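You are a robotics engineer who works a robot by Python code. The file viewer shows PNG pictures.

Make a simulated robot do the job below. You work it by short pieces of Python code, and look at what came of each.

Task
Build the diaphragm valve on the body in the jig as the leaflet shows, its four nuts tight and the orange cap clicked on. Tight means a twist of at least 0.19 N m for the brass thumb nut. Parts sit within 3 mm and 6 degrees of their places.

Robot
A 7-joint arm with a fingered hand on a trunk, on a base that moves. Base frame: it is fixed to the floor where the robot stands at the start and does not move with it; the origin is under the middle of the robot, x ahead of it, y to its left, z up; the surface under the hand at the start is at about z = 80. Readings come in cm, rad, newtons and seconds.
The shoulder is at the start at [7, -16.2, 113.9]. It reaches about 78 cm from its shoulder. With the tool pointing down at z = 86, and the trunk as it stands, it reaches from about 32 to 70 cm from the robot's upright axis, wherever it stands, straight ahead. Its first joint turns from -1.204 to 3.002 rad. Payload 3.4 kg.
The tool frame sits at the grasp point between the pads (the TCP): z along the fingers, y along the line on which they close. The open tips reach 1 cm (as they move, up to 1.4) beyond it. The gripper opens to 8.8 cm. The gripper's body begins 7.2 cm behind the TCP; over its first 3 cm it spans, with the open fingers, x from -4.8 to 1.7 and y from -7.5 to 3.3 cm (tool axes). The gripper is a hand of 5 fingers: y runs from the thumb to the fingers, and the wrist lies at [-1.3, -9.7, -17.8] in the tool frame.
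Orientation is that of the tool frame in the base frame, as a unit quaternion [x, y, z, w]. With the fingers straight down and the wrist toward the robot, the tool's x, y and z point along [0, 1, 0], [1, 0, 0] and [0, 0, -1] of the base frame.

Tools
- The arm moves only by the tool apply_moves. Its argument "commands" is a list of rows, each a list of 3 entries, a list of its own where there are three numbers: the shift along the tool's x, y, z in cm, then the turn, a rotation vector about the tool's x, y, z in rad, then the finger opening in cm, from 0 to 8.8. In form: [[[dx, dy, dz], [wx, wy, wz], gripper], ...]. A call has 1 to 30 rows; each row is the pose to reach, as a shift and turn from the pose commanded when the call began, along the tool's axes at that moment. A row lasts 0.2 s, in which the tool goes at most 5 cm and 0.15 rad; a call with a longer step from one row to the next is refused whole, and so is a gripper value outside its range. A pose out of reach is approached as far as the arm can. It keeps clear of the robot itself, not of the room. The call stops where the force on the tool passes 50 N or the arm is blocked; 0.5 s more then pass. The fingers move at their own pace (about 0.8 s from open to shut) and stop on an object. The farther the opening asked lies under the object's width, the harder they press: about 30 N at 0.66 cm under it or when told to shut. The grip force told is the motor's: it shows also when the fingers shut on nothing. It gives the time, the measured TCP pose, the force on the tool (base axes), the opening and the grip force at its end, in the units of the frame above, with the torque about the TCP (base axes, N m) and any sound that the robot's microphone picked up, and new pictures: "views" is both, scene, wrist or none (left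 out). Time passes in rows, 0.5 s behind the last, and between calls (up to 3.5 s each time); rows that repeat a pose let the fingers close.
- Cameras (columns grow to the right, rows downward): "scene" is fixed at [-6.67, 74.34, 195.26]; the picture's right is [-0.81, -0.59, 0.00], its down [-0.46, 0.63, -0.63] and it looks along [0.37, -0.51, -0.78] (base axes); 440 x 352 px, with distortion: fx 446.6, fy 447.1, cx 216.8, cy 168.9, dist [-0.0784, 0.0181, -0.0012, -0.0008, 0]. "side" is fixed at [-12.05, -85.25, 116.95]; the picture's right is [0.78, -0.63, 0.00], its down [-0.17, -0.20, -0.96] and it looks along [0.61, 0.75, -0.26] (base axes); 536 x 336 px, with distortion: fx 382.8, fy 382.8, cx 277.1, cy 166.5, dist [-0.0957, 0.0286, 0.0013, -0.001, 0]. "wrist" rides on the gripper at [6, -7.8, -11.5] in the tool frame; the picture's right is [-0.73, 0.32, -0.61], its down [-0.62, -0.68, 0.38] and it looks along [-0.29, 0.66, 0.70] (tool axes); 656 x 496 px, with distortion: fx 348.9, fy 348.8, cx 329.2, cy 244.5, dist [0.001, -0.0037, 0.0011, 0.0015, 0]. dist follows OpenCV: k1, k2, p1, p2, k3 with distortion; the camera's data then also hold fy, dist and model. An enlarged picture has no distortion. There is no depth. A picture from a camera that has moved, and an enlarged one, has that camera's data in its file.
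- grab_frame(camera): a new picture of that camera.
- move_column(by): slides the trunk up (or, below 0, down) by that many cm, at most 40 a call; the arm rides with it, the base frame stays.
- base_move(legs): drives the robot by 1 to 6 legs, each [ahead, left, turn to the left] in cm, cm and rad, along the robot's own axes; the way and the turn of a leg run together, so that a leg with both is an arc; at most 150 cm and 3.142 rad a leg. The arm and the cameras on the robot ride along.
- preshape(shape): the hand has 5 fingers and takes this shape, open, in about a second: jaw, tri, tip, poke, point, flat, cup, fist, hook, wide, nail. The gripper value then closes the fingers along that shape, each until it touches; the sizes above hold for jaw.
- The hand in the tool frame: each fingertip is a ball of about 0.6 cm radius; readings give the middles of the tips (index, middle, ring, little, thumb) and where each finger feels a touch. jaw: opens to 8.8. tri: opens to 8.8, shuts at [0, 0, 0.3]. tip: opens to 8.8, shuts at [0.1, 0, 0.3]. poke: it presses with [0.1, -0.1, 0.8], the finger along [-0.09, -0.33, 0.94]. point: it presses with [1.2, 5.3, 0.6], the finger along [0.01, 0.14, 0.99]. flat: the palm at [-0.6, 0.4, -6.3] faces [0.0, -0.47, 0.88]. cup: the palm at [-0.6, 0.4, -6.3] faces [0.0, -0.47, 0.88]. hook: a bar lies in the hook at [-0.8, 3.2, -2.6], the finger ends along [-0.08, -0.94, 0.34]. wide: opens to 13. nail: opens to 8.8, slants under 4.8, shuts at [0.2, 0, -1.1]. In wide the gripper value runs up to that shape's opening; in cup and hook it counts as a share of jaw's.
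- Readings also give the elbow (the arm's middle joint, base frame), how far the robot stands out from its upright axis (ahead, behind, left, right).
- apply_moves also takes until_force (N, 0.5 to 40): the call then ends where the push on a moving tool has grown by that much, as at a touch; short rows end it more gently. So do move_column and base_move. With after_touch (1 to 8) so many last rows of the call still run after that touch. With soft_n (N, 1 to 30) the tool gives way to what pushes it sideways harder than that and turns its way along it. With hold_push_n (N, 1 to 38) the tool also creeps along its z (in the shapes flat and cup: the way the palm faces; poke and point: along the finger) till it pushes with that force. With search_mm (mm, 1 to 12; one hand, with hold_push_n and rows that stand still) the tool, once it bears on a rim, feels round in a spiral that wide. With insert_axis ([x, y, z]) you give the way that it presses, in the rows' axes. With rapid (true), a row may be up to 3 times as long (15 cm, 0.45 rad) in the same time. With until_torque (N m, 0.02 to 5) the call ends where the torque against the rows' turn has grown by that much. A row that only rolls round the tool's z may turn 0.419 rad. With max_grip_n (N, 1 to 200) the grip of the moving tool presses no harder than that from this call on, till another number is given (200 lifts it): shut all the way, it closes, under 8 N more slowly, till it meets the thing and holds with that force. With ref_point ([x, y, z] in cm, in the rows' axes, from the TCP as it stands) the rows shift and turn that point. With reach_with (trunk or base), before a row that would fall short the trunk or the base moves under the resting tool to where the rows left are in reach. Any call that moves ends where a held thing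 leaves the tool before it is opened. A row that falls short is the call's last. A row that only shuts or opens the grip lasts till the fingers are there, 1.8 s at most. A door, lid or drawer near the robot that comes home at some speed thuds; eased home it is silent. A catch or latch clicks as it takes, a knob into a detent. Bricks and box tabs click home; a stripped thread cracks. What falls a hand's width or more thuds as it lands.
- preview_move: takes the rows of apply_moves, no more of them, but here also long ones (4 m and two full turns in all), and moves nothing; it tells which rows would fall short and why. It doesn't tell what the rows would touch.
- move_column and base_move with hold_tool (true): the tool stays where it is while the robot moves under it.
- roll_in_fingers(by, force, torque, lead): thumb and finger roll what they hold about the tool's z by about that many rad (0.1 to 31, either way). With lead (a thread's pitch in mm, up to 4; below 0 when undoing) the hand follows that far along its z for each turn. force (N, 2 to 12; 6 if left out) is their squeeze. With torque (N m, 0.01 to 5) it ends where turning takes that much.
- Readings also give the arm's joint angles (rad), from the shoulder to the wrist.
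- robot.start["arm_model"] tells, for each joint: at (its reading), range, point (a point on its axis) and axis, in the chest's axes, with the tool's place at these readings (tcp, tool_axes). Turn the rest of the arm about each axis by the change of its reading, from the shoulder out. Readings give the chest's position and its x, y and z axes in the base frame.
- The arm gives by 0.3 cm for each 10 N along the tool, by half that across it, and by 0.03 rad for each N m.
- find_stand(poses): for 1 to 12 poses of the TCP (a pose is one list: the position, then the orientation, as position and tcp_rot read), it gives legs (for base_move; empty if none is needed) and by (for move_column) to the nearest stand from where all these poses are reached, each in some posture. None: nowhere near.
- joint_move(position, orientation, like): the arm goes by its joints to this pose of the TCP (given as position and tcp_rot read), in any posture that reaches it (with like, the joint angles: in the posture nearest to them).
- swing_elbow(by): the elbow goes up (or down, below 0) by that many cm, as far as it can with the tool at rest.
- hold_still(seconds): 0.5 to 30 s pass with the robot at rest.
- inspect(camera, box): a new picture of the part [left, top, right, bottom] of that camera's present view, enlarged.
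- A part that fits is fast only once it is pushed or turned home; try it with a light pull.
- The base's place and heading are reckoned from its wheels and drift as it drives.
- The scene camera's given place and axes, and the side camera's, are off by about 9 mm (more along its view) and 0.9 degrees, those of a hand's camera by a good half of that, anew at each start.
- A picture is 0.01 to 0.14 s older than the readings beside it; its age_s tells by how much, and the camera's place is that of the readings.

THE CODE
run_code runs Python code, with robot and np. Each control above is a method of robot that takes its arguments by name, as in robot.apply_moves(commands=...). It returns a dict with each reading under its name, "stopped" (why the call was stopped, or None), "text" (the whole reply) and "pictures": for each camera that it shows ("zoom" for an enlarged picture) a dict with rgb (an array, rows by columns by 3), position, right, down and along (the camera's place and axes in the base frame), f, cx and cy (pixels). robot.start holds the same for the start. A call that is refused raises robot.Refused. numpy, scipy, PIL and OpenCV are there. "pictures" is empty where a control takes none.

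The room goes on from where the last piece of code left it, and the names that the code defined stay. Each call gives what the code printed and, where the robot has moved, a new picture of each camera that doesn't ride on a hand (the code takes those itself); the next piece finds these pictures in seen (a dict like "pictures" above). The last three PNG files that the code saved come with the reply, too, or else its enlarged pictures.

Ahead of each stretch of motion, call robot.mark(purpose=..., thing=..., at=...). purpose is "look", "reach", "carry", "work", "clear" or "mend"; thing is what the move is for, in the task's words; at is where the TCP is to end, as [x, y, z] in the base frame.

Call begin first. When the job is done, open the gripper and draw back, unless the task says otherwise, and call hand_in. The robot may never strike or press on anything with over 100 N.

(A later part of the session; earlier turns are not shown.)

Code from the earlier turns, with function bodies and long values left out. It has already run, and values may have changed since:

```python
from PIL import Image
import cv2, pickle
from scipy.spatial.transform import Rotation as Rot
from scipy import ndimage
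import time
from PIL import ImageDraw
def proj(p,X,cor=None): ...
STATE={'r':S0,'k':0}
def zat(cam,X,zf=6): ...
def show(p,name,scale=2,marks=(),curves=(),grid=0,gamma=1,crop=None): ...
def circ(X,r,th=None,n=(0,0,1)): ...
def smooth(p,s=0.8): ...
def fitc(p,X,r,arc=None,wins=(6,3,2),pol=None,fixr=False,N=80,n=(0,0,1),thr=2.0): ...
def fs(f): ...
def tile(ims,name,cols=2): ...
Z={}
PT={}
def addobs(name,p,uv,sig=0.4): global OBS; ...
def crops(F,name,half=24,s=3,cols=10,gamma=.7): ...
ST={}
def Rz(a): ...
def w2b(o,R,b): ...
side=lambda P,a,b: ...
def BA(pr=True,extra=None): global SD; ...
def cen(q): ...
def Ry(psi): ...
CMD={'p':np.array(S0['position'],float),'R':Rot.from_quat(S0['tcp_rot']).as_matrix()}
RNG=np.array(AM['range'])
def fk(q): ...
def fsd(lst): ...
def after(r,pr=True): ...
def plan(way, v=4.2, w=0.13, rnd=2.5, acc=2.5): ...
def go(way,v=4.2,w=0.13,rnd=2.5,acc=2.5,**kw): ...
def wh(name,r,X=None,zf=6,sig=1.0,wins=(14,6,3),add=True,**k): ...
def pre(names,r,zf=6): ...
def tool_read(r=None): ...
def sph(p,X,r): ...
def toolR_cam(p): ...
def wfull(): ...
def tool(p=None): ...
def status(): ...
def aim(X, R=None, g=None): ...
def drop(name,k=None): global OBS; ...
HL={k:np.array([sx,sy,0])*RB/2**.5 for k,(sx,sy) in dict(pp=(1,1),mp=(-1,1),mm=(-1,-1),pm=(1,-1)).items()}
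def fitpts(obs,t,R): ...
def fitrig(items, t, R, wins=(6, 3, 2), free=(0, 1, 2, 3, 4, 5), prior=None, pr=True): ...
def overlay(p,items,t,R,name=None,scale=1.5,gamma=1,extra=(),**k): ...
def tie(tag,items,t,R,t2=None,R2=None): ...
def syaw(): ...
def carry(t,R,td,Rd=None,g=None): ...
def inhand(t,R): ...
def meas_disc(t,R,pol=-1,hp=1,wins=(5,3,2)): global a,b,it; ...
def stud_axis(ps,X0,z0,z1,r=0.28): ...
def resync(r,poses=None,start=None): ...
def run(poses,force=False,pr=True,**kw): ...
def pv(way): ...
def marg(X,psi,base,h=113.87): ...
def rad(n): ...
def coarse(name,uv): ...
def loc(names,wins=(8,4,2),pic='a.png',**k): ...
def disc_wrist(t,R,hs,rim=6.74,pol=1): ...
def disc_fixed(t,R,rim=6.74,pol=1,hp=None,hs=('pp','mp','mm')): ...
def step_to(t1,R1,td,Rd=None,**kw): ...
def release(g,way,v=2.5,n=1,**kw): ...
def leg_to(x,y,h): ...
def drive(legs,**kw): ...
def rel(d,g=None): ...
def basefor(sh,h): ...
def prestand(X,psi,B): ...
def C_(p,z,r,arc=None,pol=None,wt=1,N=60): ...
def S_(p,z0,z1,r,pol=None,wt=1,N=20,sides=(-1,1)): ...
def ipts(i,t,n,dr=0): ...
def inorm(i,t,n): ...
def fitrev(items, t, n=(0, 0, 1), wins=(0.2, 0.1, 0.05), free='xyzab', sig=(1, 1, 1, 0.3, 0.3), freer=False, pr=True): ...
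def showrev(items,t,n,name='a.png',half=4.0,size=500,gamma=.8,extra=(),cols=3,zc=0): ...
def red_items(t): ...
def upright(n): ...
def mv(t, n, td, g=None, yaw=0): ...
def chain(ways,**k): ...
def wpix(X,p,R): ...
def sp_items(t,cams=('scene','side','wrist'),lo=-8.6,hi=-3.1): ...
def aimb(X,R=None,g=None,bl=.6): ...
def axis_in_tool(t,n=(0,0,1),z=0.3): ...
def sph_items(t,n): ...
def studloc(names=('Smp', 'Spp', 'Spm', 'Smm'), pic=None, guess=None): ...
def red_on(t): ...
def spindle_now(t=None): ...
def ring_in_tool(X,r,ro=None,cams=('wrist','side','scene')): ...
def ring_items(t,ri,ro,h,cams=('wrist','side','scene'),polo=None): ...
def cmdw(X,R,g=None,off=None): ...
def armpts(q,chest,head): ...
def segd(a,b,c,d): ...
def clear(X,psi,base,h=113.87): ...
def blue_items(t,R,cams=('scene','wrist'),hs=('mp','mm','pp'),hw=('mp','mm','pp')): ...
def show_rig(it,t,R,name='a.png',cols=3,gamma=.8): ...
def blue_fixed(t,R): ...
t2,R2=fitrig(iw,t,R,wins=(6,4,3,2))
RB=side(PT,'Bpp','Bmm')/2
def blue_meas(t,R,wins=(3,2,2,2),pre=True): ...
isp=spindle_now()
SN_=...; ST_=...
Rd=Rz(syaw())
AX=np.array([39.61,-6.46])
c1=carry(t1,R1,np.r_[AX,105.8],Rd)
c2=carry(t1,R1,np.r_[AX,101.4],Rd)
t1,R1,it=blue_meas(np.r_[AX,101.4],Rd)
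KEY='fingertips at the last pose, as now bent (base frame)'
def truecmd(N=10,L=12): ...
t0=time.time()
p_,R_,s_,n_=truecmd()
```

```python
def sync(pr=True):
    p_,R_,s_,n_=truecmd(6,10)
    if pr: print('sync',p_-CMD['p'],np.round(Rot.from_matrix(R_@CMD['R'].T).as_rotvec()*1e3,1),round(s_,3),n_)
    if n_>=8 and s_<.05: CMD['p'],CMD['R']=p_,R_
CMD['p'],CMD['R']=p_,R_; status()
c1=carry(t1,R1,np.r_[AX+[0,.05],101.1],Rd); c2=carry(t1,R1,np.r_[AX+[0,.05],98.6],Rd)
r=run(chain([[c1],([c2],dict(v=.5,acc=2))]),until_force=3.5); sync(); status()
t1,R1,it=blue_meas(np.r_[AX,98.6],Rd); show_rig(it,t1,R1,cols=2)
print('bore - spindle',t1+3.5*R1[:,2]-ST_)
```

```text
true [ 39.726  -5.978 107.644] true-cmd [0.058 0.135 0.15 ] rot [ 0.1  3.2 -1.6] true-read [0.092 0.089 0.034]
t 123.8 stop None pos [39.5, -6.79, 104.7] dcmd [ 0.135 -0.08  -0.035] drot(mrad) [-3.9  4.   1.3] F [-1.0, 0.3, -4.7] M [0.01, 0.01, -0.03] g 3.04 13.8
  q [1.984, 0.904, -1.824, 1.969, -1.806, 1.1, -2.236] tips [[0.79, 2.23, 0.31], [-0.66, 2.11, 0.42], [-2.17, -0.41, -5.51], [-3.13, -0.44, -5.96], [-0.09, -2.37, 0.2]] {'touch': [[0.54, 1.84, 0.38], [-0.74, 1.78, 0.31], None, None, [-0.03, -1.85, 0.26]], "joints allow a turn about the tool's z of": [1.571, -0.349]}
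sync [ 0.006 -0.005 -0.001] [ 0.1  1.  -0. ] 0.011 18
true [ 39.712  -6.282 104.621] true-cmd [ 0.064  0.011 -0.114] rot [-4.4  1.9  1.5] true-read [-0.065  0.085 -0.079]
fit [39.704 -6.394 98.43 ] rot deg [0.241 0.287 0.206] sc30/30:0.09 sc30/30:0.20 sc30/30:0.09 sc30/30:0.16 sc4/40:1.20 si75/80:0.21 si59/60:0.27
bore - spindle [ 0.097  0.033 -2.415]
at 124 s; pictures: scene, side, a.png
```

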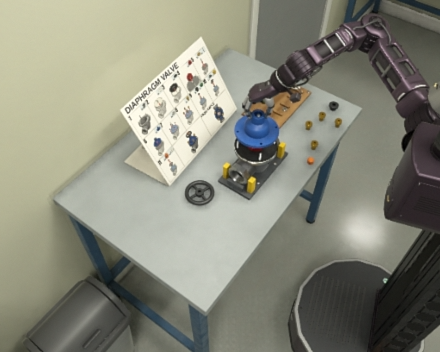

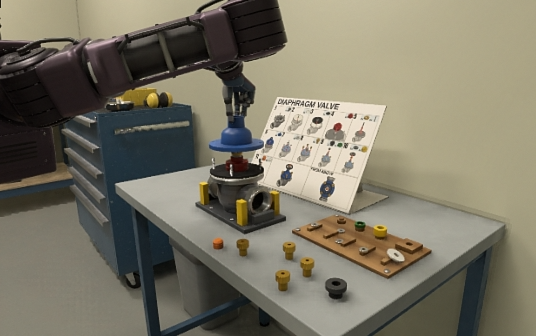

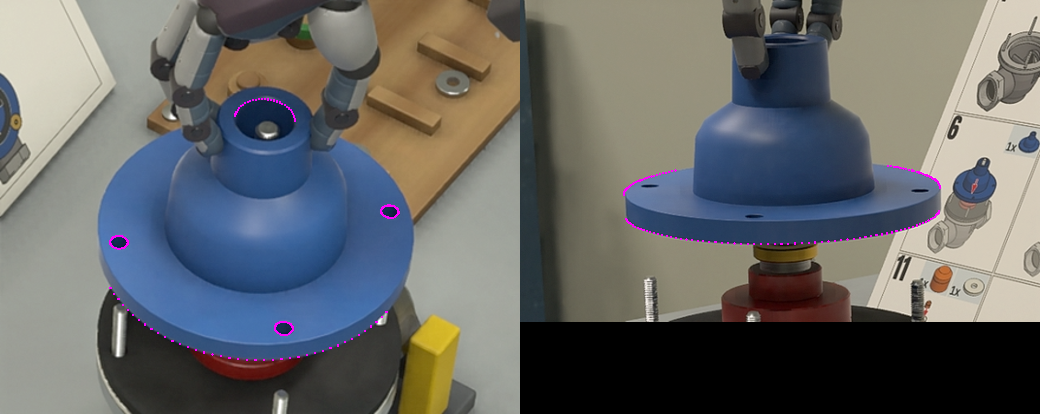

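```python
SC=cen('S')
c1=carry(t1,R1,np.r_[ST_[:2],98.3],Rd); c2=carry(t1,R1,np.r_[ST_[:2],97.1],Rd); c3=carry(t1,R1,np.r_[SC[:2]+[.03,-.02],95.75],Rd)
r=run(chain([[c1],([c2,c3],dict(v=.35,acc=2,rnd=0))]),until_force=3.5); sync(); p,Rt=status()
t1,R1,it=blue_meas(np.r_[SC[:2],p[2]-6.15],Rd); show_rig(it,t1,R1,cols=2)
print([np.round((t1+R1@(HL[k]-[0,0,.96])-PT['S'+k]),2).tolist() for k in HL])
```

```text
t 126.1 stop None pos [39.33, -6.77, 102.04] dcmd [ 0.169 -0.082 -0.014] drot(mrad) [-1.1 -2.7  2.1] F [-0.2, -0.1, -6.6] M [0.02, -0.02, -0.03] g 3.04 14.6
  q [1.946, 0.911, -1.866, 2.004, -1.894, 1.056, -2.178] tips [[0.79, 2.23, 0.31], [-0.66, 2.11, 0.42], [-2.17, -0.41, -5.51], [-3.13, -0.44, -5.96], [-0.09, -2.37, 0.2]] {'touch': [[0.43, 1.84, 0.25], [-0.72, 1.76, 0.43], None, None, [-0.05, -1.91, 0.33]], "joints allow a turn about the tool's z of": [1.745, -0.524]}
sync [0.003 0.008 0.003] [ 0.  -0.3  0.1] 0.011 18
true [ 39.53   -6.278 101.88 ] true-cmd [ 0.091 -0.018 -0.177] rot [-1.6  0.4  3.1] true-read [-0.076  0.07  -0.16 ]
fit [39.689 -6.438 95.822] rot deg [ 0.049 -0.292  0.166] sc30/30:0.06 sc30/30:0.14 sc30/30:0.14 sc14/30:0.26 sc3/40:0.93 si58/80:0.18 si55/60:0.11
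[[0.19, -0.06, 0.46], [0.19, -0.07, 0.42], [0.21, -0.07, 0.41], [0.2, -0.05, 0.45]]
at 126 s; pictures: scene, side, a.png
```

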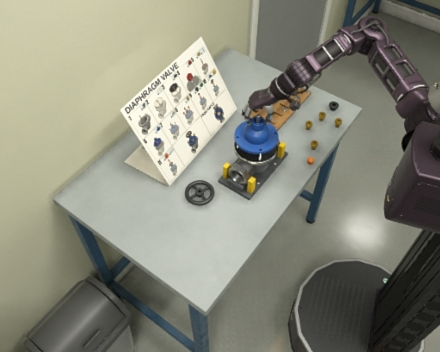

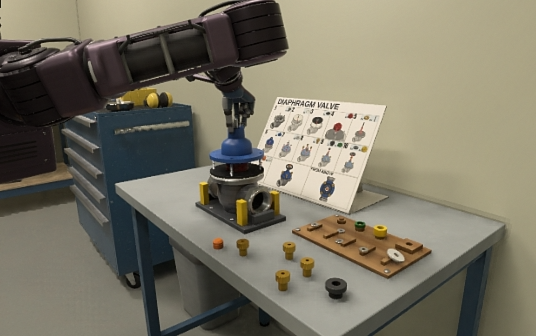

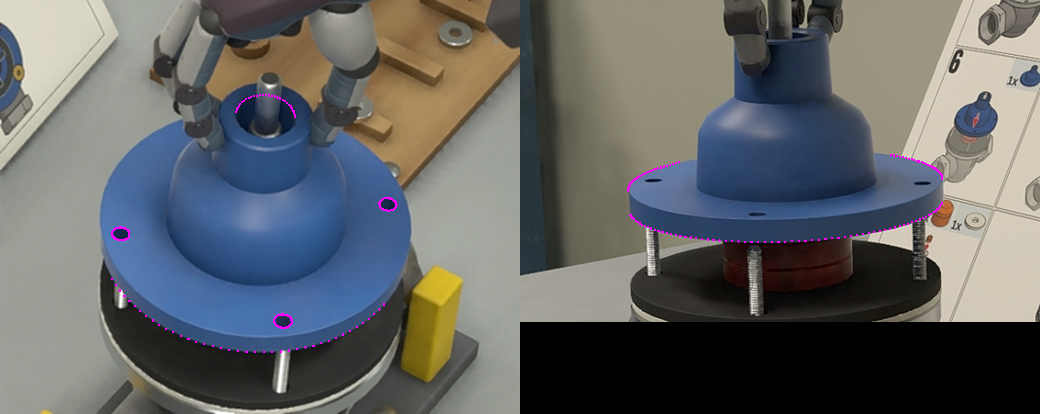

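```python
r=step_to(t1,R1,np.r_[SC[:2]+[.01,0],95.52],Rd,v=.25,until_force=4); p,Rt=status()
t1,R1,it=blue_meas(np.r_[SC[:2],95.55],Rd); show_rig(it,t1,R1,cols=2)
print([np.round((t1+R1@(HL[k]-[0,0,.96])-PT['S'+k]),2).tolist() for k in HL])
```

```text
t 127.1 stop None pos [39.09, -6.58, 101.67] dcmd [ 0.079  0.03  -0.086] drot(mrad) [-0.8 -0.2 -0.6] F [0.1, -0.4, -6.3] M [0.0, -0.02, 0.01] g 3.04 13.9
  q [1.943, 0.908, -1.868, 2.011, -1.899, 1.061, -2.161] tips [[0.79, 2.23, 0.31], [-0.66, 2.11, 0.42], [-2.17, -0.41, -5.51], [-3.13, -0.44, -5.96], [-0.09, -2.37, 0.2]] {'touch': [[0.58, 1.76, 0.29], [-0.63, 1.78, 0.34], None, None, [0.0, -1.94, 0.3]], "joints allow a turn about the tool's z of": [1.745, -0.524]}
true [ 39.419  -6.198 101.684] true-cmd [ 0.133 -0.008 -0.072] rot [-0.2  1.   0.3] true-read [ 0.054 -0.038  0.014]
fit [39.394 -6.36  95.548] rot deg [-0.204 -0.039 -0.229] sc30/30:0.07 sc30/30:0.14 sc30/30:0.12 sc13/30:0.24 sc3/40:1.01 si48/80:0.24 si55/60:0.14
[[-0.08, -0.01, 0.15], [-0.08, 0.03, 0.15], [-0.12, 0.03, 0.17], [-0.12, -0.01, 0.18]]
at 127 s; pictures: scene, side, a.png
```

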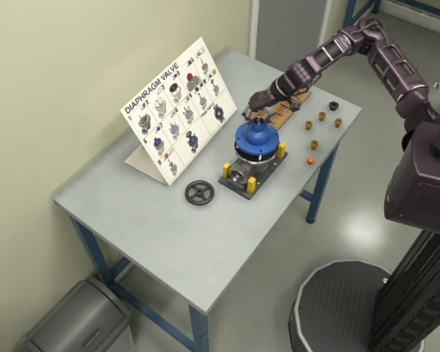

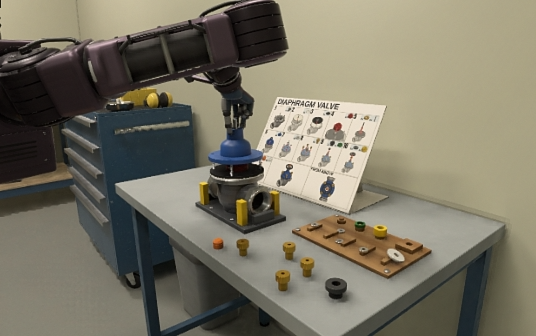

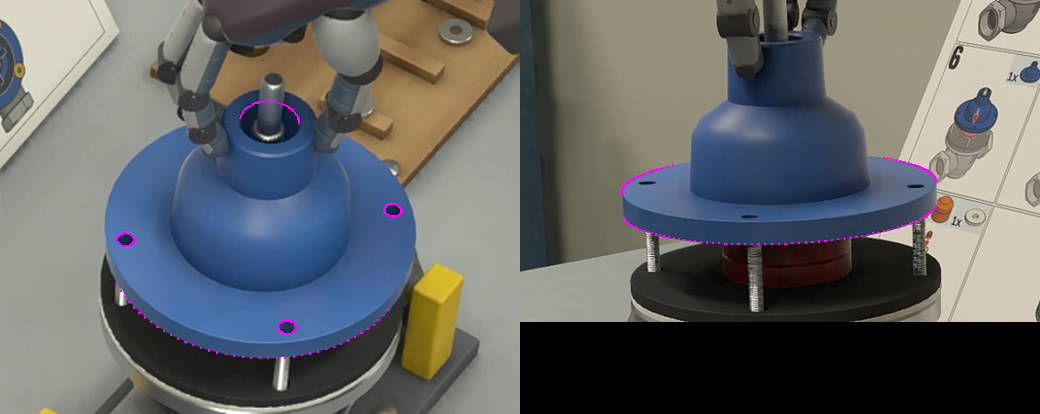

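```python
p0=CMD['p'].copy()
r=go([(p0+[.05,0,-.3],CMD['R'],0),(p0+[.06,0,-3.25],CMD['R'],0)],v=.35,acc=2,rnd=0,until_force=6); sync(); p,Rt=status()
t1,R1,it=blue_meas(np.r_[SC[:2],p[2]-6.15],Rd,pre=False,wins=(4,3,2,2)); show_rig(it,t1,R1,cols=2)
```

```text
t 130.1 stop stopped in row 11: the force on the tool changed by as much as was asked; the commanded pose now lies on the row's line, as far along as the tool got pos [39.02, -6.63, 98.88] dcmd [-0.049 -0.02  -0.15 ] drot(mrad) [ 0.9 -1.2 -0.5] F [-0.7, 0.2, -3.2] M [0.02, 0.01, 0.04] g 3.04 14.3
  q [1.874, 0.911, -1.885, 2.019, -1.986, 1.021, -2.124] tips [[0.79, 2.23, 0.31], [-0.78, 2.05, 0.3], [-2.17, -0.41, -5.51], [-3.13, -0.44, -5.96], [-0.09, -2.37, 0.2]] {'touch': [[0.49, 1.77, 0.32], [-0.72, 1.76, 0.43], None, None, [0.04, -1.84, 0.4]], "joints allow a turn about the tool's z of": [1.745, -0.524], 'stopped in row 11': "the force on the tool changed by as much as was asked; the commanded pose now lies on the row's line, as far along as the tool got"}
sync [ 0.001  0.023 -0.249] [-0.3 -0.2 -0.2] 0.015 18
true [39.347 -6.319 98.71 ] true-cmd [ 0.002 -0.153 -0.07 ] rot [-0.7  0.6  0.4] true-read [ 0.052 -0.109 -0.17 ]
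fit [39.426 -6.419 92.636] rot deg [-0.059  0.001  0.076] sc7/30:0.43 sc7/30:0.25 sc8/30:0.70 sc10/30:0.37 sc0/40:1.69 si3/80:1.80 si52/60:0.21
at 130 s; pictures: scene, side, a.png
```

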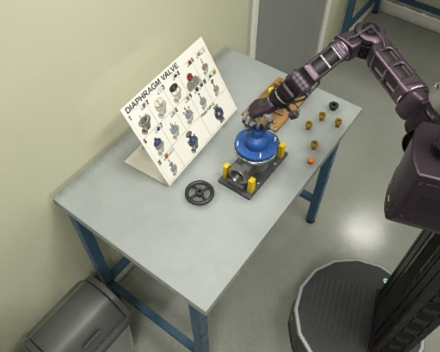

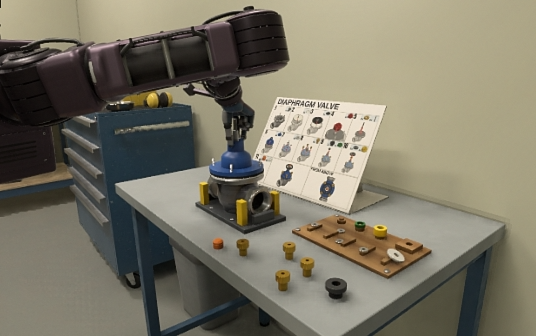

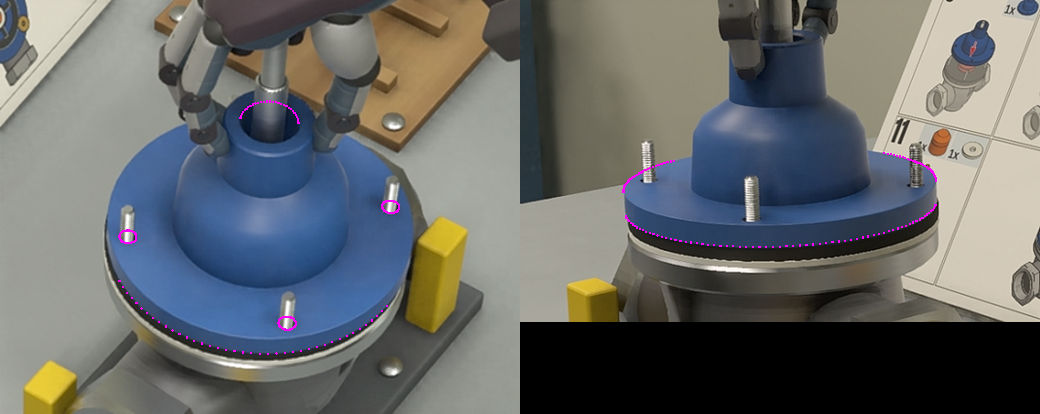

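```python
robot.mark(purpose='clear',thing='blue bonnet',at=[39.4,-6.4,106.8])
p0=CMD['p'].copy(); R0=CMD['R']
r=release(5.2,[(p0+[0,0,8.0],R0,4.5)],v=2.2); sync(); status()
studloc(('Smp','Smm','Spp','Spm'),pic='b.png'); loc(['wheel'],pic=None); status()
a=zat('scene',SC+[0,0,1],6); b=zat('side',SC+[0,0,1],6); Z['blueon','scene'],Z['blueon','side']=a,b
tile([show(a,None,1.5,gamma=.8),show(b,None,1.5,gamma=.8)],'a.png'); show(wfull(),'c.png',1.3)
```

```text
t 132.7 stop None pos [39.16, -6.68, 106.93] dcmd [ 0.09  -0.093  0.149] drot(mrad) [ 1.2 -1.  -0.3] F [0.2, -0.4, 0.1] M [0.01, -0.02, 0.0] g 4.51 0.1
  q [2.016, 0.897, -1.787, 1.958, -1.761, 1.15, -2.251] tips [[0.7, 2.79, 0.31], [-0.66, 2.99, 0.27], [-2.15, -0.64, -4.74], [-2.98, -0.71, -5.29], [-0.01, -2.9, 0.33]] {"joints allow a turn about the tool's z of": [1.571, -0.349]}
sync [ 0.03  -0.045 -0.014] [-0.2 -0.5 -0.4] 0.011 18
true [ 39.434  -6.247 106.966] true-cmd [ 0.059 -0.035  0.199] rot [-1.3 -1.4 -0.1] true-read [-0.002  0.013  0.036]
shift 0.05 0.0 11.1
Smp X=[35.37  -2.196 94.425] r=0.200 rms=0.11 n=80 [0.06  0.003 0.   ] 
Smm X=[ 35.358 -10.586  94.426] r=0.200 rms=0.17 n=80 [ 0.039 -0.027  0.   ] 
Spp X=[43.755 -2.211 94.426] r=0.200 rms=0.31 n=78 [ 0.085 -0.021  0.   ] 
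Spm X=[ 43.729 -10.55   94.427] r=0.200 rms=99.00 n=0 [0.05 0.   0.  ] rejected
station [-0.     0.     0.001 -0.012 -0.    -0.066]
wheel X=[47.518 12.592 81.23 ] r=0.545 rms=0.12 n=68 d [-0.003 -0.03   0.   ]
cost 56.3 nobs 334
scene [-8.856 -9.163 -4.091 -0.513 -0.282 -1.123] +- [0.834 1.494 1.653 0.233 0.232 0.32 ]
side [ 6.913 -0.069  9.205  0.645 -0.075  1.359] +- [0.804 1.981 0.908 0.176 0.305 0.17 ]
wrist [1.562 1.875 0.46  0.083 0.398 0.062] +- [1.34  1.055 1.491 0.195 0.139 0.228]
base 1 [-0.068  0.286  0.003]
base 2 [-0.009  0.345  0.008]
base 3 [0.094 0.299 0.005]
base 4 [0.2   0.294 0.008]
base 5 [0.196 0.435 0.009]
station [ 0.001  0.     0.001 -0.013 -0.01  -0.061]
true [ 39.402  -6.23  106.901] true-cmd [ 0.047 -0.025  0.134] rot [-0.8 -1.3  0.7] true-read [-0.014  0.022 -0.029]
at 133 s; pictures: scene, side, b.png, a.png, c.png
```

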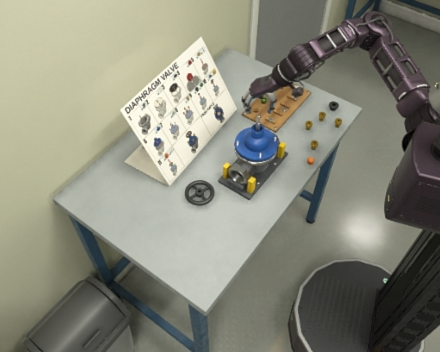

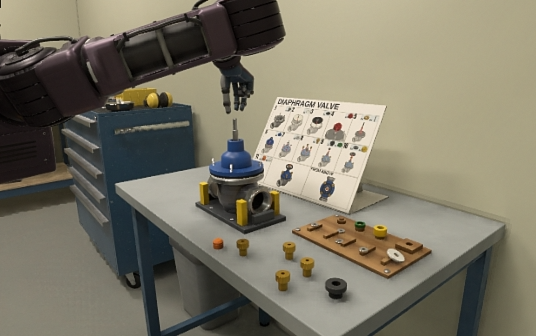

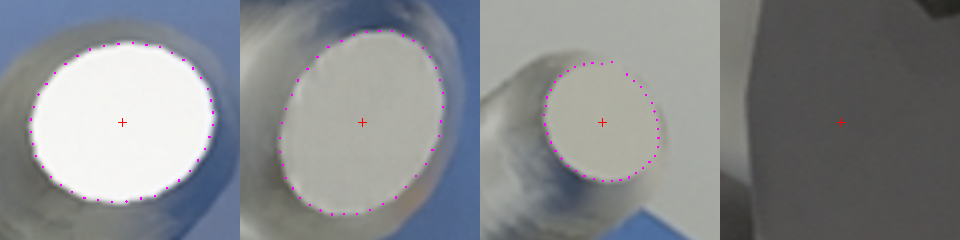

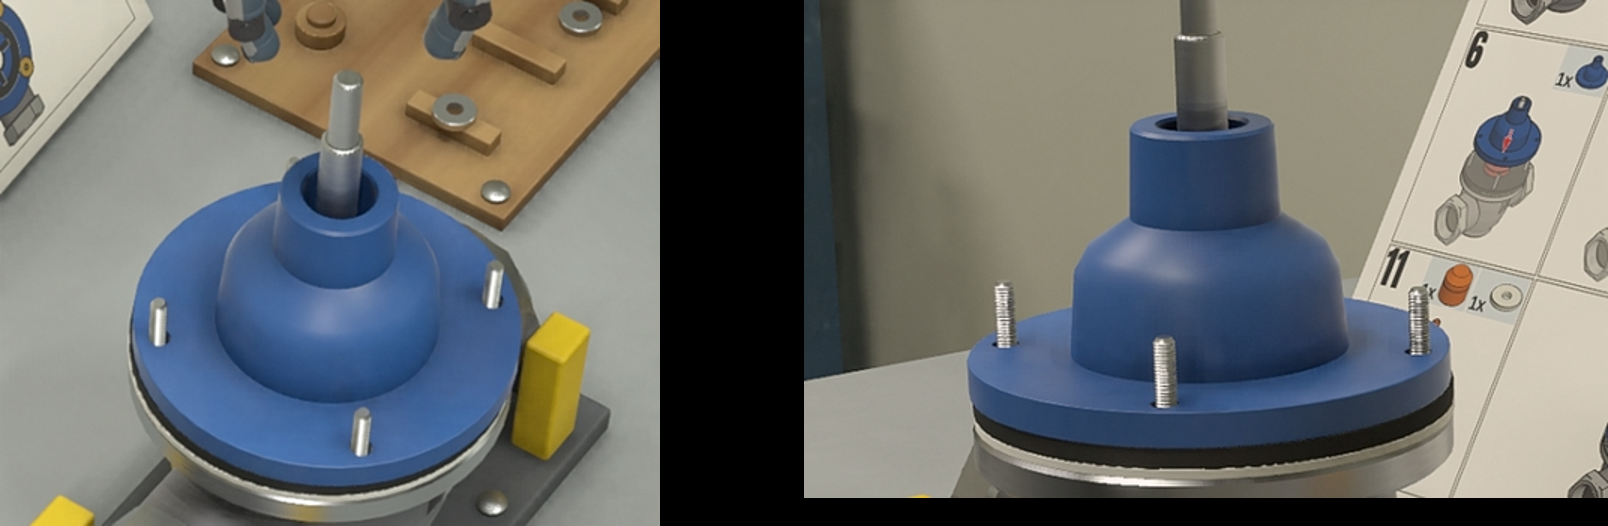

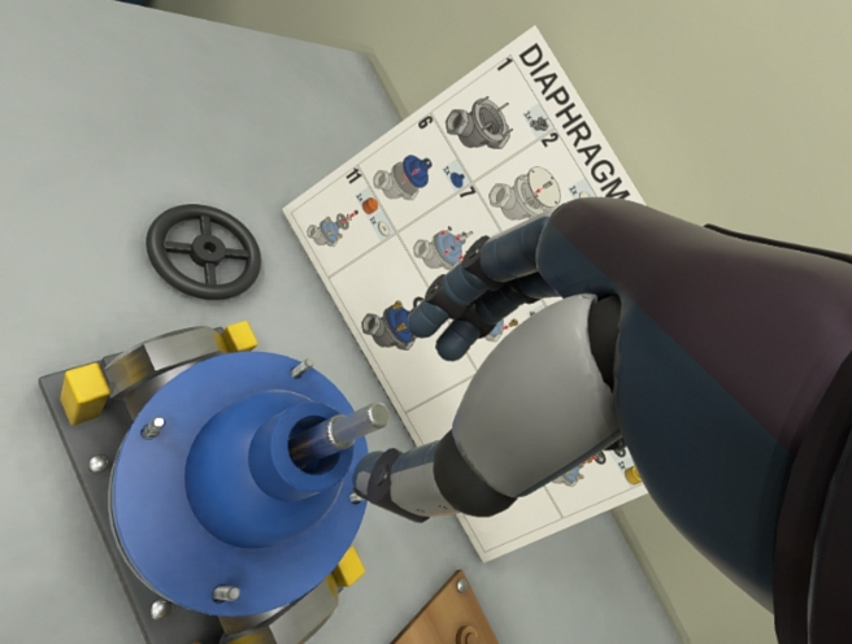

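```python
MID=RNG.mean(1);HW=(RNG[:,1]-RNG[:,0])/2
def ik2(p,R,q,chest,head,it=60):
    p=Rz(-head)@(np.array(p,float)-chest);R=Rz(-head)@R; q=np.array(q,float)
    for k in range(it):
        a,b,J=fk(q); e=np.r_[(p-a)/20,cv2.Rodrigues(R@b.T)[0].ravel()]
        Jm=np.array([np.r_[np.cross(ax,a-o)/20,ax] for o,ax in J]).T
        Ji=Jm.T@np.linalg.inv(Jm@Jm.T+1e-4*np.eye(6)); mg=np.minimum(q-RNG[:,0],RNG[:,1]-q)
        g=-np.sign(q-MID)*np.exp(-mg/.2)*(.5 if k<it-8 else 0)
        dq=Ji@e+(np.eye(7)-Ji@Jm)@g; dq*=min(1,.3/max(np.abs(dq).max(),1e-9)); q=np.clip(q+dq,RNG[:,0],RNG[:,1])
    a,b,J=fk(q); err=np.linalg.norm(a-p)+20*np.linalg.norm(cv2.Rodrigues(R@b.T)[0])
    return q,err,np.minimum(q-RNG[:,0],RNG[:,1]-q).min(),Rz(head)@J[3][0]+chest
QA=np.array([1.8,.9,-1.9,1.9,-1.9,1.0,-2.0]); QB=np.array([1.8,.9,-1.9,1.9,1.24,-1.0,1.1]); QC=np.array([1.8,.9,-1.9,1.9,-1.2,1.0,2.4])
BN=np.array([-14.15,-8.58,114.4]); HN=.289
def scan(X,psis,dzs=(0,10,20),qs=(QA,QB),base=None):
    ch,h=(BN,HN) if base is None else (np.array([base[0],base[1],114.4]),base[2])
    for dz in dzs:
        for nm,q0 in zip('ABC',qs):
            o=[]
            for psi in psis:
                q,e,m,el=ik2(X,Ry(psi),q0,ch+[0,0,dz],h); o.append('%4d:%s'%(psi,'%.2f'%m if e<.1 and np.sign(q[5])==np.sign(q0[5]) else ' -- '))
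            print(dz,nm,' '.join(o))
t0=time.time()
print('mp');scan([35.3,-2.2,95.5],(-130,-110,-90,-70,-50))
print('pp');scan([43.7,-2.2,95.5],(-60,-45,75,90,105,120,135))
print('pm');scan([43.7,-10.55,95.5],(20,35,50,65,80))
print(time.time()-t0)
```

```text
mp
0 A -130: --  -110: --   -90: --   -70:0.03  -50:0.12
0 B -130: --  -110: --   -90: --   -70:0.04  -50:0.12
10 A -130: --  -110: --   -90: --   -70:0.06  -50:0.12
10 B -130: --  -110: --   -90:0.00  -70:0.07  -50:0.12
20 A -130: --  -110: --   -90:0.00  -70:0.06  -50:0.11
20 B -130: --  -110: --   -90:0.01  -70:0.06  -50:0.09
pp
0 A  -60:0.02  -45:0.11   75: --    90: --   105: --   120: --   135: -- 
0 B  -60:0.02  -45:0.11   75:0.58   90:0.45  105:0.27  120:0.07  135: -- 
10 A  -60:0.06  -45:0.13   75: --    90: --   105: --   120: --   135: -- 
10 B  -60:0.06  -45:0.13   75:0.71   90:0.55  105:0.36  120:0.14  135: -- 
20 A  -60:0.09  -45:0.16   75: --    90: --   105: --   120: --   135: -- 
20 B  -60:0.09  -45:0.15   75:0.81   90:0.59  105:0.36  120: --   135: -- 
pm
0 A   20:0.45   35:0.56   50:0.08   65: --    80: -- 
0 B   20:0.44   35:0.55   50:0.61   65:0.59   80:0.49
10 A   20:0.53   35:0.66   50:0.17   65: --    80: -- 
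10 B   20:0.52   35:0.66   50:0.76   65:0.75   80:0.62
20 A   20:0.31   35:0.51   50:0.31   65: --    80: -- 
20 B   20:0.64   35:0.83   50:0.85   65:0.87   80:0.69
4.8857762813568115
at 133 s; pictures: none, as the robot has not moved
```

```python
def best(X,psi,ch,h,n=8,seed=0):
    rng=np.random.default_rng(seed); out=[]
    for i in range(n):
        q0=[QA,QB][i%2]+(rng.normal(0,.5,7) if i>1 else 0); q,e,m,el=ik2(X,Ry(psi) if np.isscalar(psi) else psi,np.clip(q0,RNG[:,0],RNG[:,1]),ch,h,it=70)
        if e<.1: out.append((m,q,el))
    return max(out,key=lambda a:a[0]) if out else None
for dz in (0,12,24):
    for psi in (-60,-75,-90):
        o=best([35.3,-2.2,95.5],psi,BN+[0,0,dz],HN); print(dz,psi,None if o is None else (round(o[0],2),o[1],np.round(o[2])))
for sh,h in (((-3,-8),0),((-3,5),0),((-3,5),-.4),((0,15),-.4)):
    B=basefor(sh,h)
    for dz in (0,12): print(sh,h,dz,[(psi,(lambda o:None if o is None else round(float(o[0]),2))(best([35.3,-2.2,95.5],psi,np.array([B[0],B[1],114+dz]),h,n=2))) for psi in (-60,-75,-90,-105)])
```

```text
0 -60 (np.float64(0.09), array([ 2.168,  0.031, -2.468,  1.679,  1.876, -1.328,  2.602]), array([ 23., -14., 130.]))
0 -75 (np.float64(0.02), array([ 2.143, -0.022, -2.511,  1.543,  2.063, -1.395,  2.685]), array([ 22., -12., 129.]))
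0 -90 None
12 -60 (np.float64(0.09), array([ 1.819,  0.039, -2.448,  1.573,  1.61 , -1.321,  2.768]), array([ 26., -13., 132.]))
12 -75 (np.float64(0.06), array([ 1.805, -0.011, -2.481,  1.433,  1.819, -1.356,  2.838]), array([ 26., -11., 131.]))
12 -90 (np.float64(0.01), array([ 1.782, -0.046, -2.517,  1.29 ,  2.015, -1.404,  2.907]), array([ 25., -10., 131.]))
24 -60 (np.float64(0.09), array([ 1.437,  0.027, -2.393,  1.272, -1.776,  1.325, -0.38 ]), array([ 26., -12., 132.]))
24 -75 (np.float64(0.05), array([ 1.417, -0.023, -2.406,  1.11 , -1.572,  1.364, -0.319]), array([ 25., -11., 132.]))
24 -90 (np.float64(0.0), array([ 1.388, -0.069, -2.431,  0.93 ,  1.772, -1.411,  2.873]), array([ 24., -10., 131.]))
(-3, -8) 0 0 [(-60, 0.13), (-75, 0.1), (-90, 0.06), (-105, 0.01)]
(-3, -8) 0 12 [(-60, 0.11), (-75, 0.1), (-90, 0.08), (-105, 0.05)]
(-3, 5) 0 0 [(-60, 0.04), (-75, 0.03), (-90, 0.0), (-105, None)]
(-3, 5) 0 12 [(-60, 0.05), (-75, 0.05), (-90, 0.05), (-105, 0.04)]
(-3, 5) -0.4 0 [(-60, 0.19), (-75, 0.16), (-90, 0.13), (-105, 0.09)]
(-3, 5) -0.4 12 [(-60, 0.14), (-75, 0.12), (-90, 0.11), (-105, 0.1)]
(0, 15) -0.4 0 [(-60, 0.12), (-75, 0.1), (-90, 0.07), (-105, 0.05)]
(0, 15) -0.4 12 [(-60, 0.1), (-75, 0.09), (-90, 0.08), (-105, 0.07)]
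at 133 s; pictures: none, as the robot has not moved
```

```python
def ortho_img(p,z,x0,x1,y0,y1,s=60):
    xs=np.arange(x1,x0,-1/s); ys=np.arange(y1,y0,-1/s); G=np.stack([np.repeat(xs[:,None],len(ys),1),np.repeat(ys[None],len(xs),0),np.full((len(xs),len(ys)),z)],-1)
    uv=proj(p,G); im=Image.fromarray(cv2.remap(np.asarray(p['rgb']).astype(np.uint8),uv[...,0].astype(np.float32),uv[...,1].astype(np.float32),cv2.INTER_CUBIC)); d=ImageDraw.Draw(im)
    for x in range(int(np.ceil(x0)),int(x1)+1):
        d.text((0,(x1-x)*s),str(x),fill=(255,255,0))
        for y in range(int(np.ceil(y0)),int(y1)+1):
            u,v=(y1-y)*s,(x1-x)*s; d.line([u-2,v,u+2,v],fill=(0,255,255)); d.line([u,v-2,u,v+2],fill=(0,255,255))
    for y in range(int(np.ceil(y0)),int(y1)+1): d.text(((y1-y)*s,0),str(y),fill=(255,255,0))
    return im
p=zat('scene',[47,-38,81],6); ortho_img(p,81.45,41,56,-51,-24,50).save('a.png')
for n in ('w1','w2','w3','w4'): print(n,PT[n])
show(zat('side',[46.5,-46,81.5],6),'b.png',2)
```

```text
w1 [ 46.329 -27.41   81.837]
w2 [ 49.628 -32.404  81.035]
w3 [ 45.409 -35.78   81.035]
w4 [ 44.948 -42.474  81.838]
at 133 s; pictures: a.png, b.png
```

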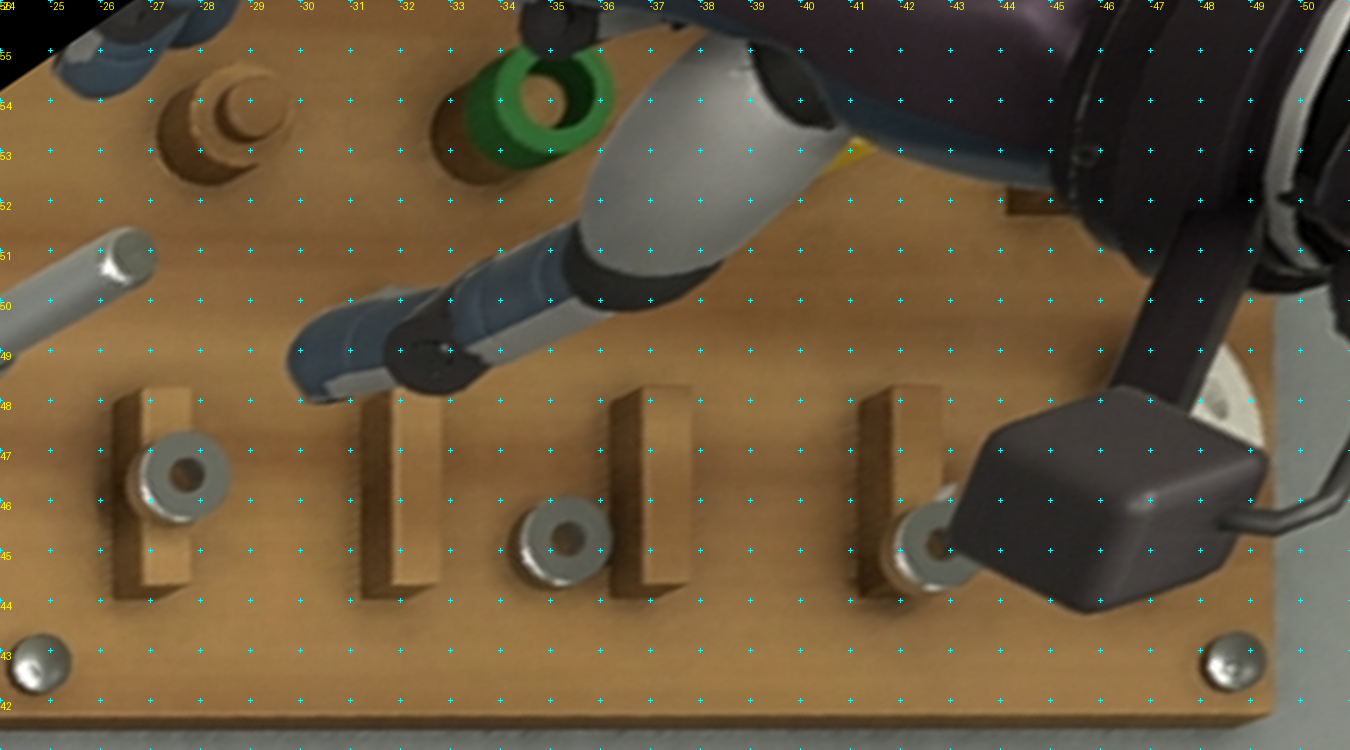

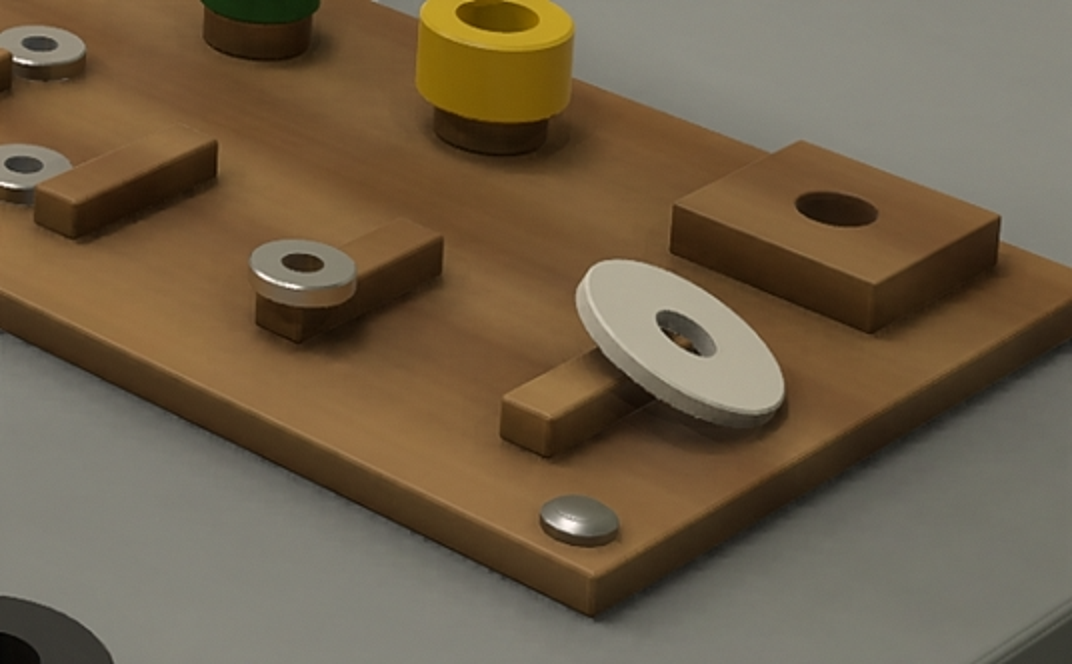

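```python
X=PT['w3'].copy()
robot.mark(purpose='reach',thing='washer',at=[X[0],X[1],80.9])
r=after(robot.preshape(shape='nail')); CMD['g']=8.8; sync()
def cw(X,R,g=None):
    p,Rb=w2b(np.array(X,float),R,STATE['b']); return (p,Rb,CMD['g'] if g is None else g)
PSI=0
pl=chain([([cw([42,-15,106.5],Ry(20),6),cw(X+[-.3,2.5,12],Ry(PSI),3.2),cw(X+[0,0,2.4],Ry(PSI),2.8)],dict(v=3.8,rnd=4,acc=4))])
r=run(pl); sync(); status()
show(wfull(),'a.png',1.3,marks=[proj(wfull(),PT[n]) for n in ('w1','w2','w3','w4','green','yellow')]); show(zat('side',X+[0,0,3],6),'b.png',2,gamma=.7)
```

```text
t 133.6 stop None pos [39.15, -6.69, 106.9] dcmd [ 0.05  -0.058  0.133] drot(mrad) [ 1.4 -0.5  0.1] F [-0.2, 0.6, -0.7] M [0.02, 0.0, -0.02] g 8.38 0.2
  q [2.016, 0.897, -1.787, 1.958, -1.761, 1.148, -2.251] tips [[-0.03, 4.6, 0.33], [-0.78, -0.28, -3.77], [-2.15, -0.64, -4.74], [-2.98, -0.71, -5.29], [0.01, -4.95, 0.23]] 
sync [0.033 0.028 0.016] [0.2 0.2 0.6] 0.01 18
t 137.0 stop None pos [44.85, -36.32, 83.35] dcmd [-0.039 -0.06  -0.085] drot(mrad) [ 2.9  5.6 -2.4] F [0.0, -0.5, -0.2] M [-0.02, 0.02, -0.03] g 2.75 0.1
  q [1.56, 1.358, -2.046, 1.62, -2.197, 0.611, -2.159] tips [[0.14, 2.01, -0.93], [-0.71, -0.3, -4.03], [-2.15, -0.64, -4.74], [-3.13, -0.67, -5.2], [0.16, -2.04, -1.2]] {"joints allow a turn about the tool's z of": [1.92, -0.175]}
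sync [-0.037  0.008 -0.011] [-0.  -0.5  0.2] 0.02 18
true [ 45.439 -35.866  83.267] true-cmd [ 0.067 -0.093 -0.157] rot [ 0.6  4.9 -2.5] true-read [ 0.068 -0.025 -0.083]
at 137 s; pictures: scene, side, a.png, b.png
```

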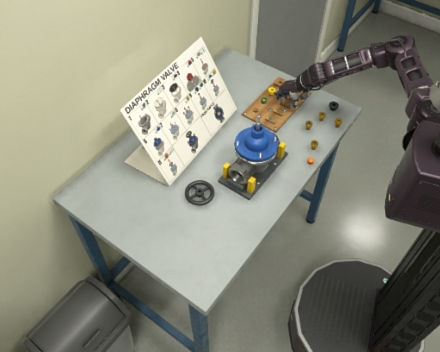

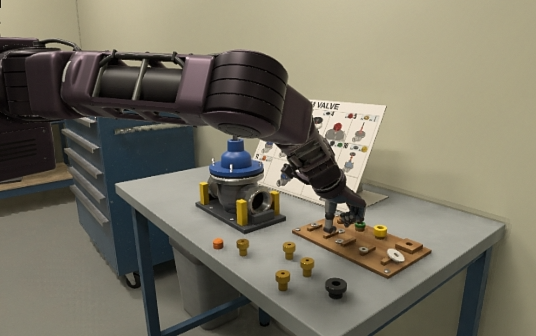

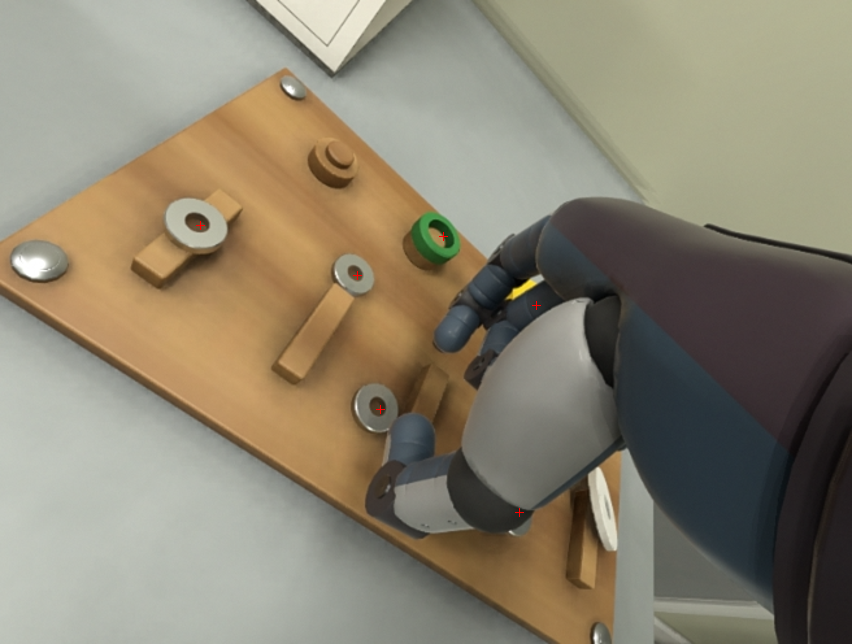

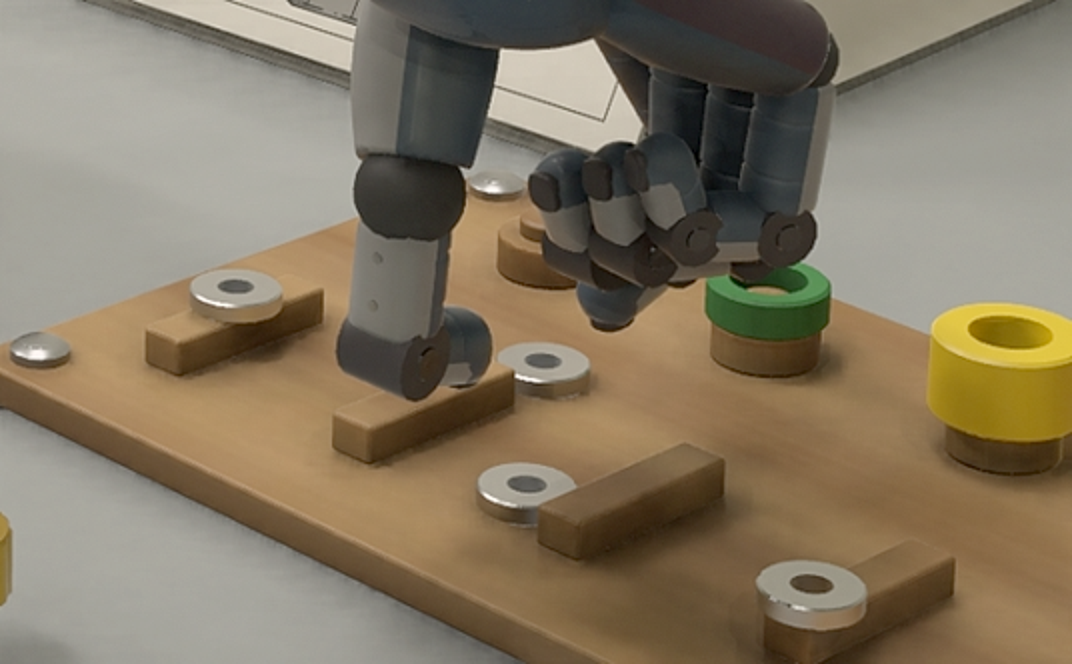

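```python
def whole(name,X=None,add=True,rng=.35):
    # a washer's bore and rim in the wrist camera, by a search over shifts and then a fit
    X=PT[name] if X is None else X; p=zat('wrist',X,5); im=smooth(p,1.0); th=np.linspace(0,2*np.pi,36,endpoint=False); best=[]
    S=lambda Y,r:(lambda uv:np.stack([ndimage.map_coordinates(im[...,c],[uv[:,1],uv[:,0]],order=1,mode='nearest') for c in range(3)],-1))(proj(p,circ(Y,r,th)))
    for dx in np.arange(-rng,rng+.01,.025):
        for dy in np.arange(-rng,rng+.01,.025):
            Y=X+[dx,dy,0]; a_,b_,c_=S(Y,.33),S(Y,.385),S(Y,.74); best.append((np.mean(np.sqrt(np.linalg.norm(a_-b_,axis=1)))-np.sqrt(np.median(np.linalg.norm(np.vstack([b_,c_])-np.median(b_,0),axis=1))),dx,dy))
    s,dx,dy=max(best); f=fitc(p,X+[dx,dy,0],.356,wins=(3,2,2),fixr=True,thr=1.0); print(name,fs(f),'d',f['X']-X)
    if add and f['n']>45: addobs(name,p,f['uv'],1.)
    return f
F=[whole(n) for n in ('w1','w2','w3')]; BA(False); print(ST[STATE['k']]); crops(F,'b.png',half=30,s=4); p,Rt=status()
X=PT['w3'].copy(); T=np.r_[X[:2],80.65-.4]-Ry(PSI)@[.15,0,0]; print(T)
r=run(chain([([aim(T+[0,0,.7],Ry(PSI))],dict(v=.9,acc=2)),([aim(T+[0,0,-.35],Ry(PSI))],dict(v=.2,acc=1))]),until_force=3); sync(); p,Rt=status()
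tile([show(zat('side',X,6),None,1.5,gamma=.7),show(zat('wrist',X,4),None,1.1,gamma=.7)],'a.png')
```

```text
w1 X=[ 46.351 -27.284  81.837] r=0.356 rms=0.28 n=80 d [0.022 0.126 0.   ]
w2 X=[ 49.648 -32.277  81.035] r=0.356 rms=0.20 n=80 d [0.021 0.127 0.   ]
w3 X=[ 45.428 -35.655  81.035] r=0.356 rms=0.26 n=80 d [0.019 0.125 0.   ]
[-0.     0.    -0.    -0.009 -0.065  0.001]
true [ 45.429 -35.983  83.263] true-cmd [ 0.067 -0.175 -0.161] rot [ 0.3  4.9 -2.5] true-read [ 0.068 -0.107 -0.087]
[ 45.416 -35.922  80.25 ]
t 139.9 stop stopped in row 10: the force on the tool changed by as much as was asked; the commanded pose now lies on the row's line, as far along as the tool got pos [44.83, -36.16, 80.41] dcmd [-0.009  0.031 -0.15 ] drot(mrad) [ 1.7 -2.2  6.3] F [-0.9, 0.6, 0.1] M [0.01, 0.05, 0.01] g 2.88 0.1
  q [1.463, 1.318, -2.044, 1.574, -2.311, 0.531, -2.04] tips [[0.09, 1.99, -1.02], [-0.71, -0.3, -4.03], [-2.15, -0.64, -4.74], [-3.13, -0.67, -5.2], [0.16, -2.04, -1.2]] {'touch': [[0.44, 1.66, -0.33], None, None, None, None], "joints allow a turn about the tool's z of": [2.094, -0.175], 'stopped in row 10': "the force on the tool changed by as much as was asked; the commanded pose now lies on the row's line, as far along as the tool got"}
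sync [ 0.001  0.011 -0.218] [ 1.5 -1.2 -1.2] 0.018 18
true [ 45.385 -35.764  80.241] true-cmd [ 0.035 -0.029 -0.101] rot [-0.7 -0.9  5.6] true-read [ 0.045 -0.049 -0.169]
at 140 s; pictures: scene, side, a.png
```

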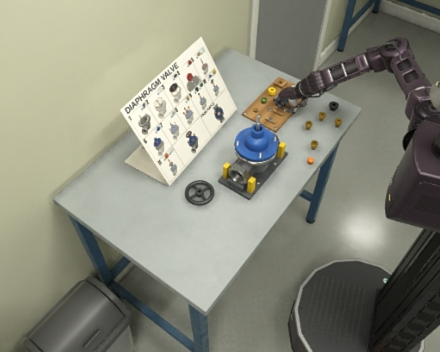

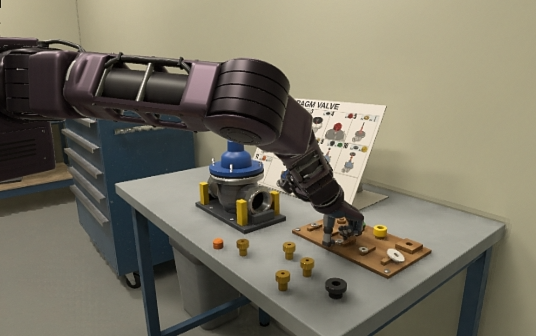

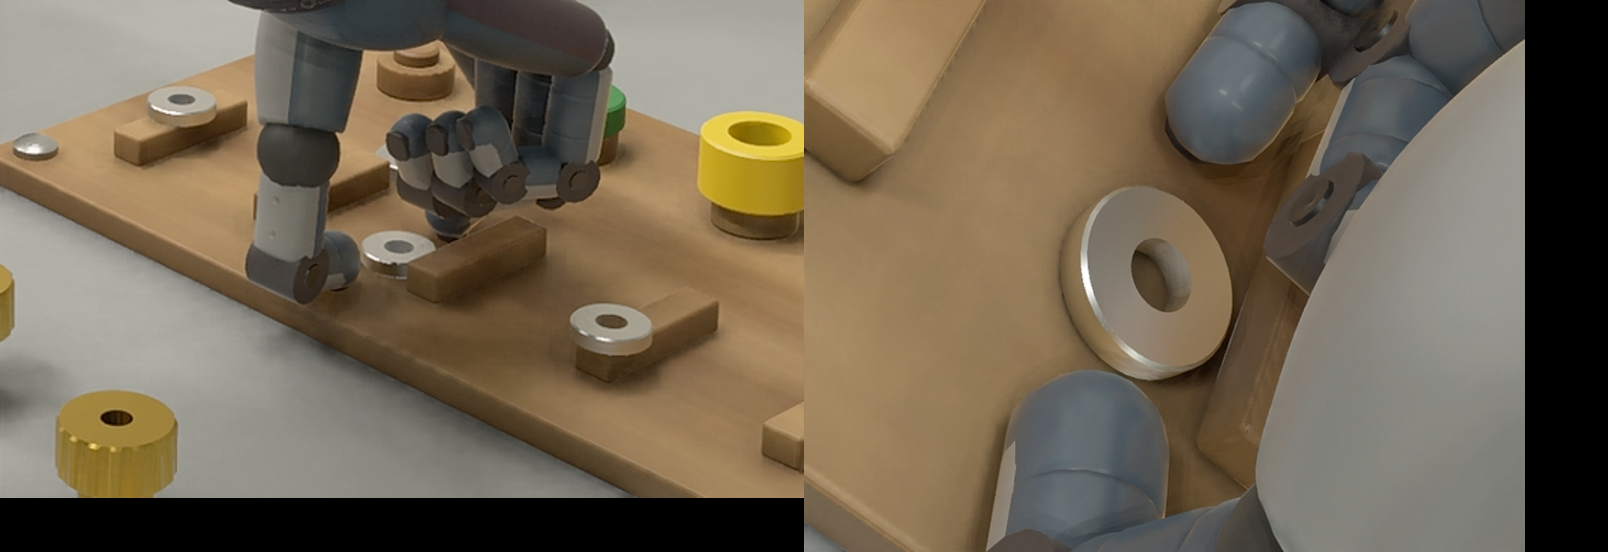

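```python
F=[whole(n) for n in ('w1','w3')]; BA(False); p,Rt=status(); e=Rt.T@(PT['w3']-p); print(e)
```

```text
w1 X=[ 46.312 -27.397  81.838] r=0.356 rms=0.13 n=80 d [-0.026  0.007  0.   ]
w3 X=[ 45.403 -35.733  81.036] r=0.356 rms=0.16 n=80 d [-0.012  0.039  0.   ]
true [ 45.374 -35.785  80.273] true-cmd [ 0.028 -0.043 -0.069] rot [-0.6 -0.9  5.4] true-read [ 0.039 -0.062 -0.137]
[ 0.012  0.053 -0.757]
at 140 s; pictures: 833_zoom.png, 834_zoom.png
```

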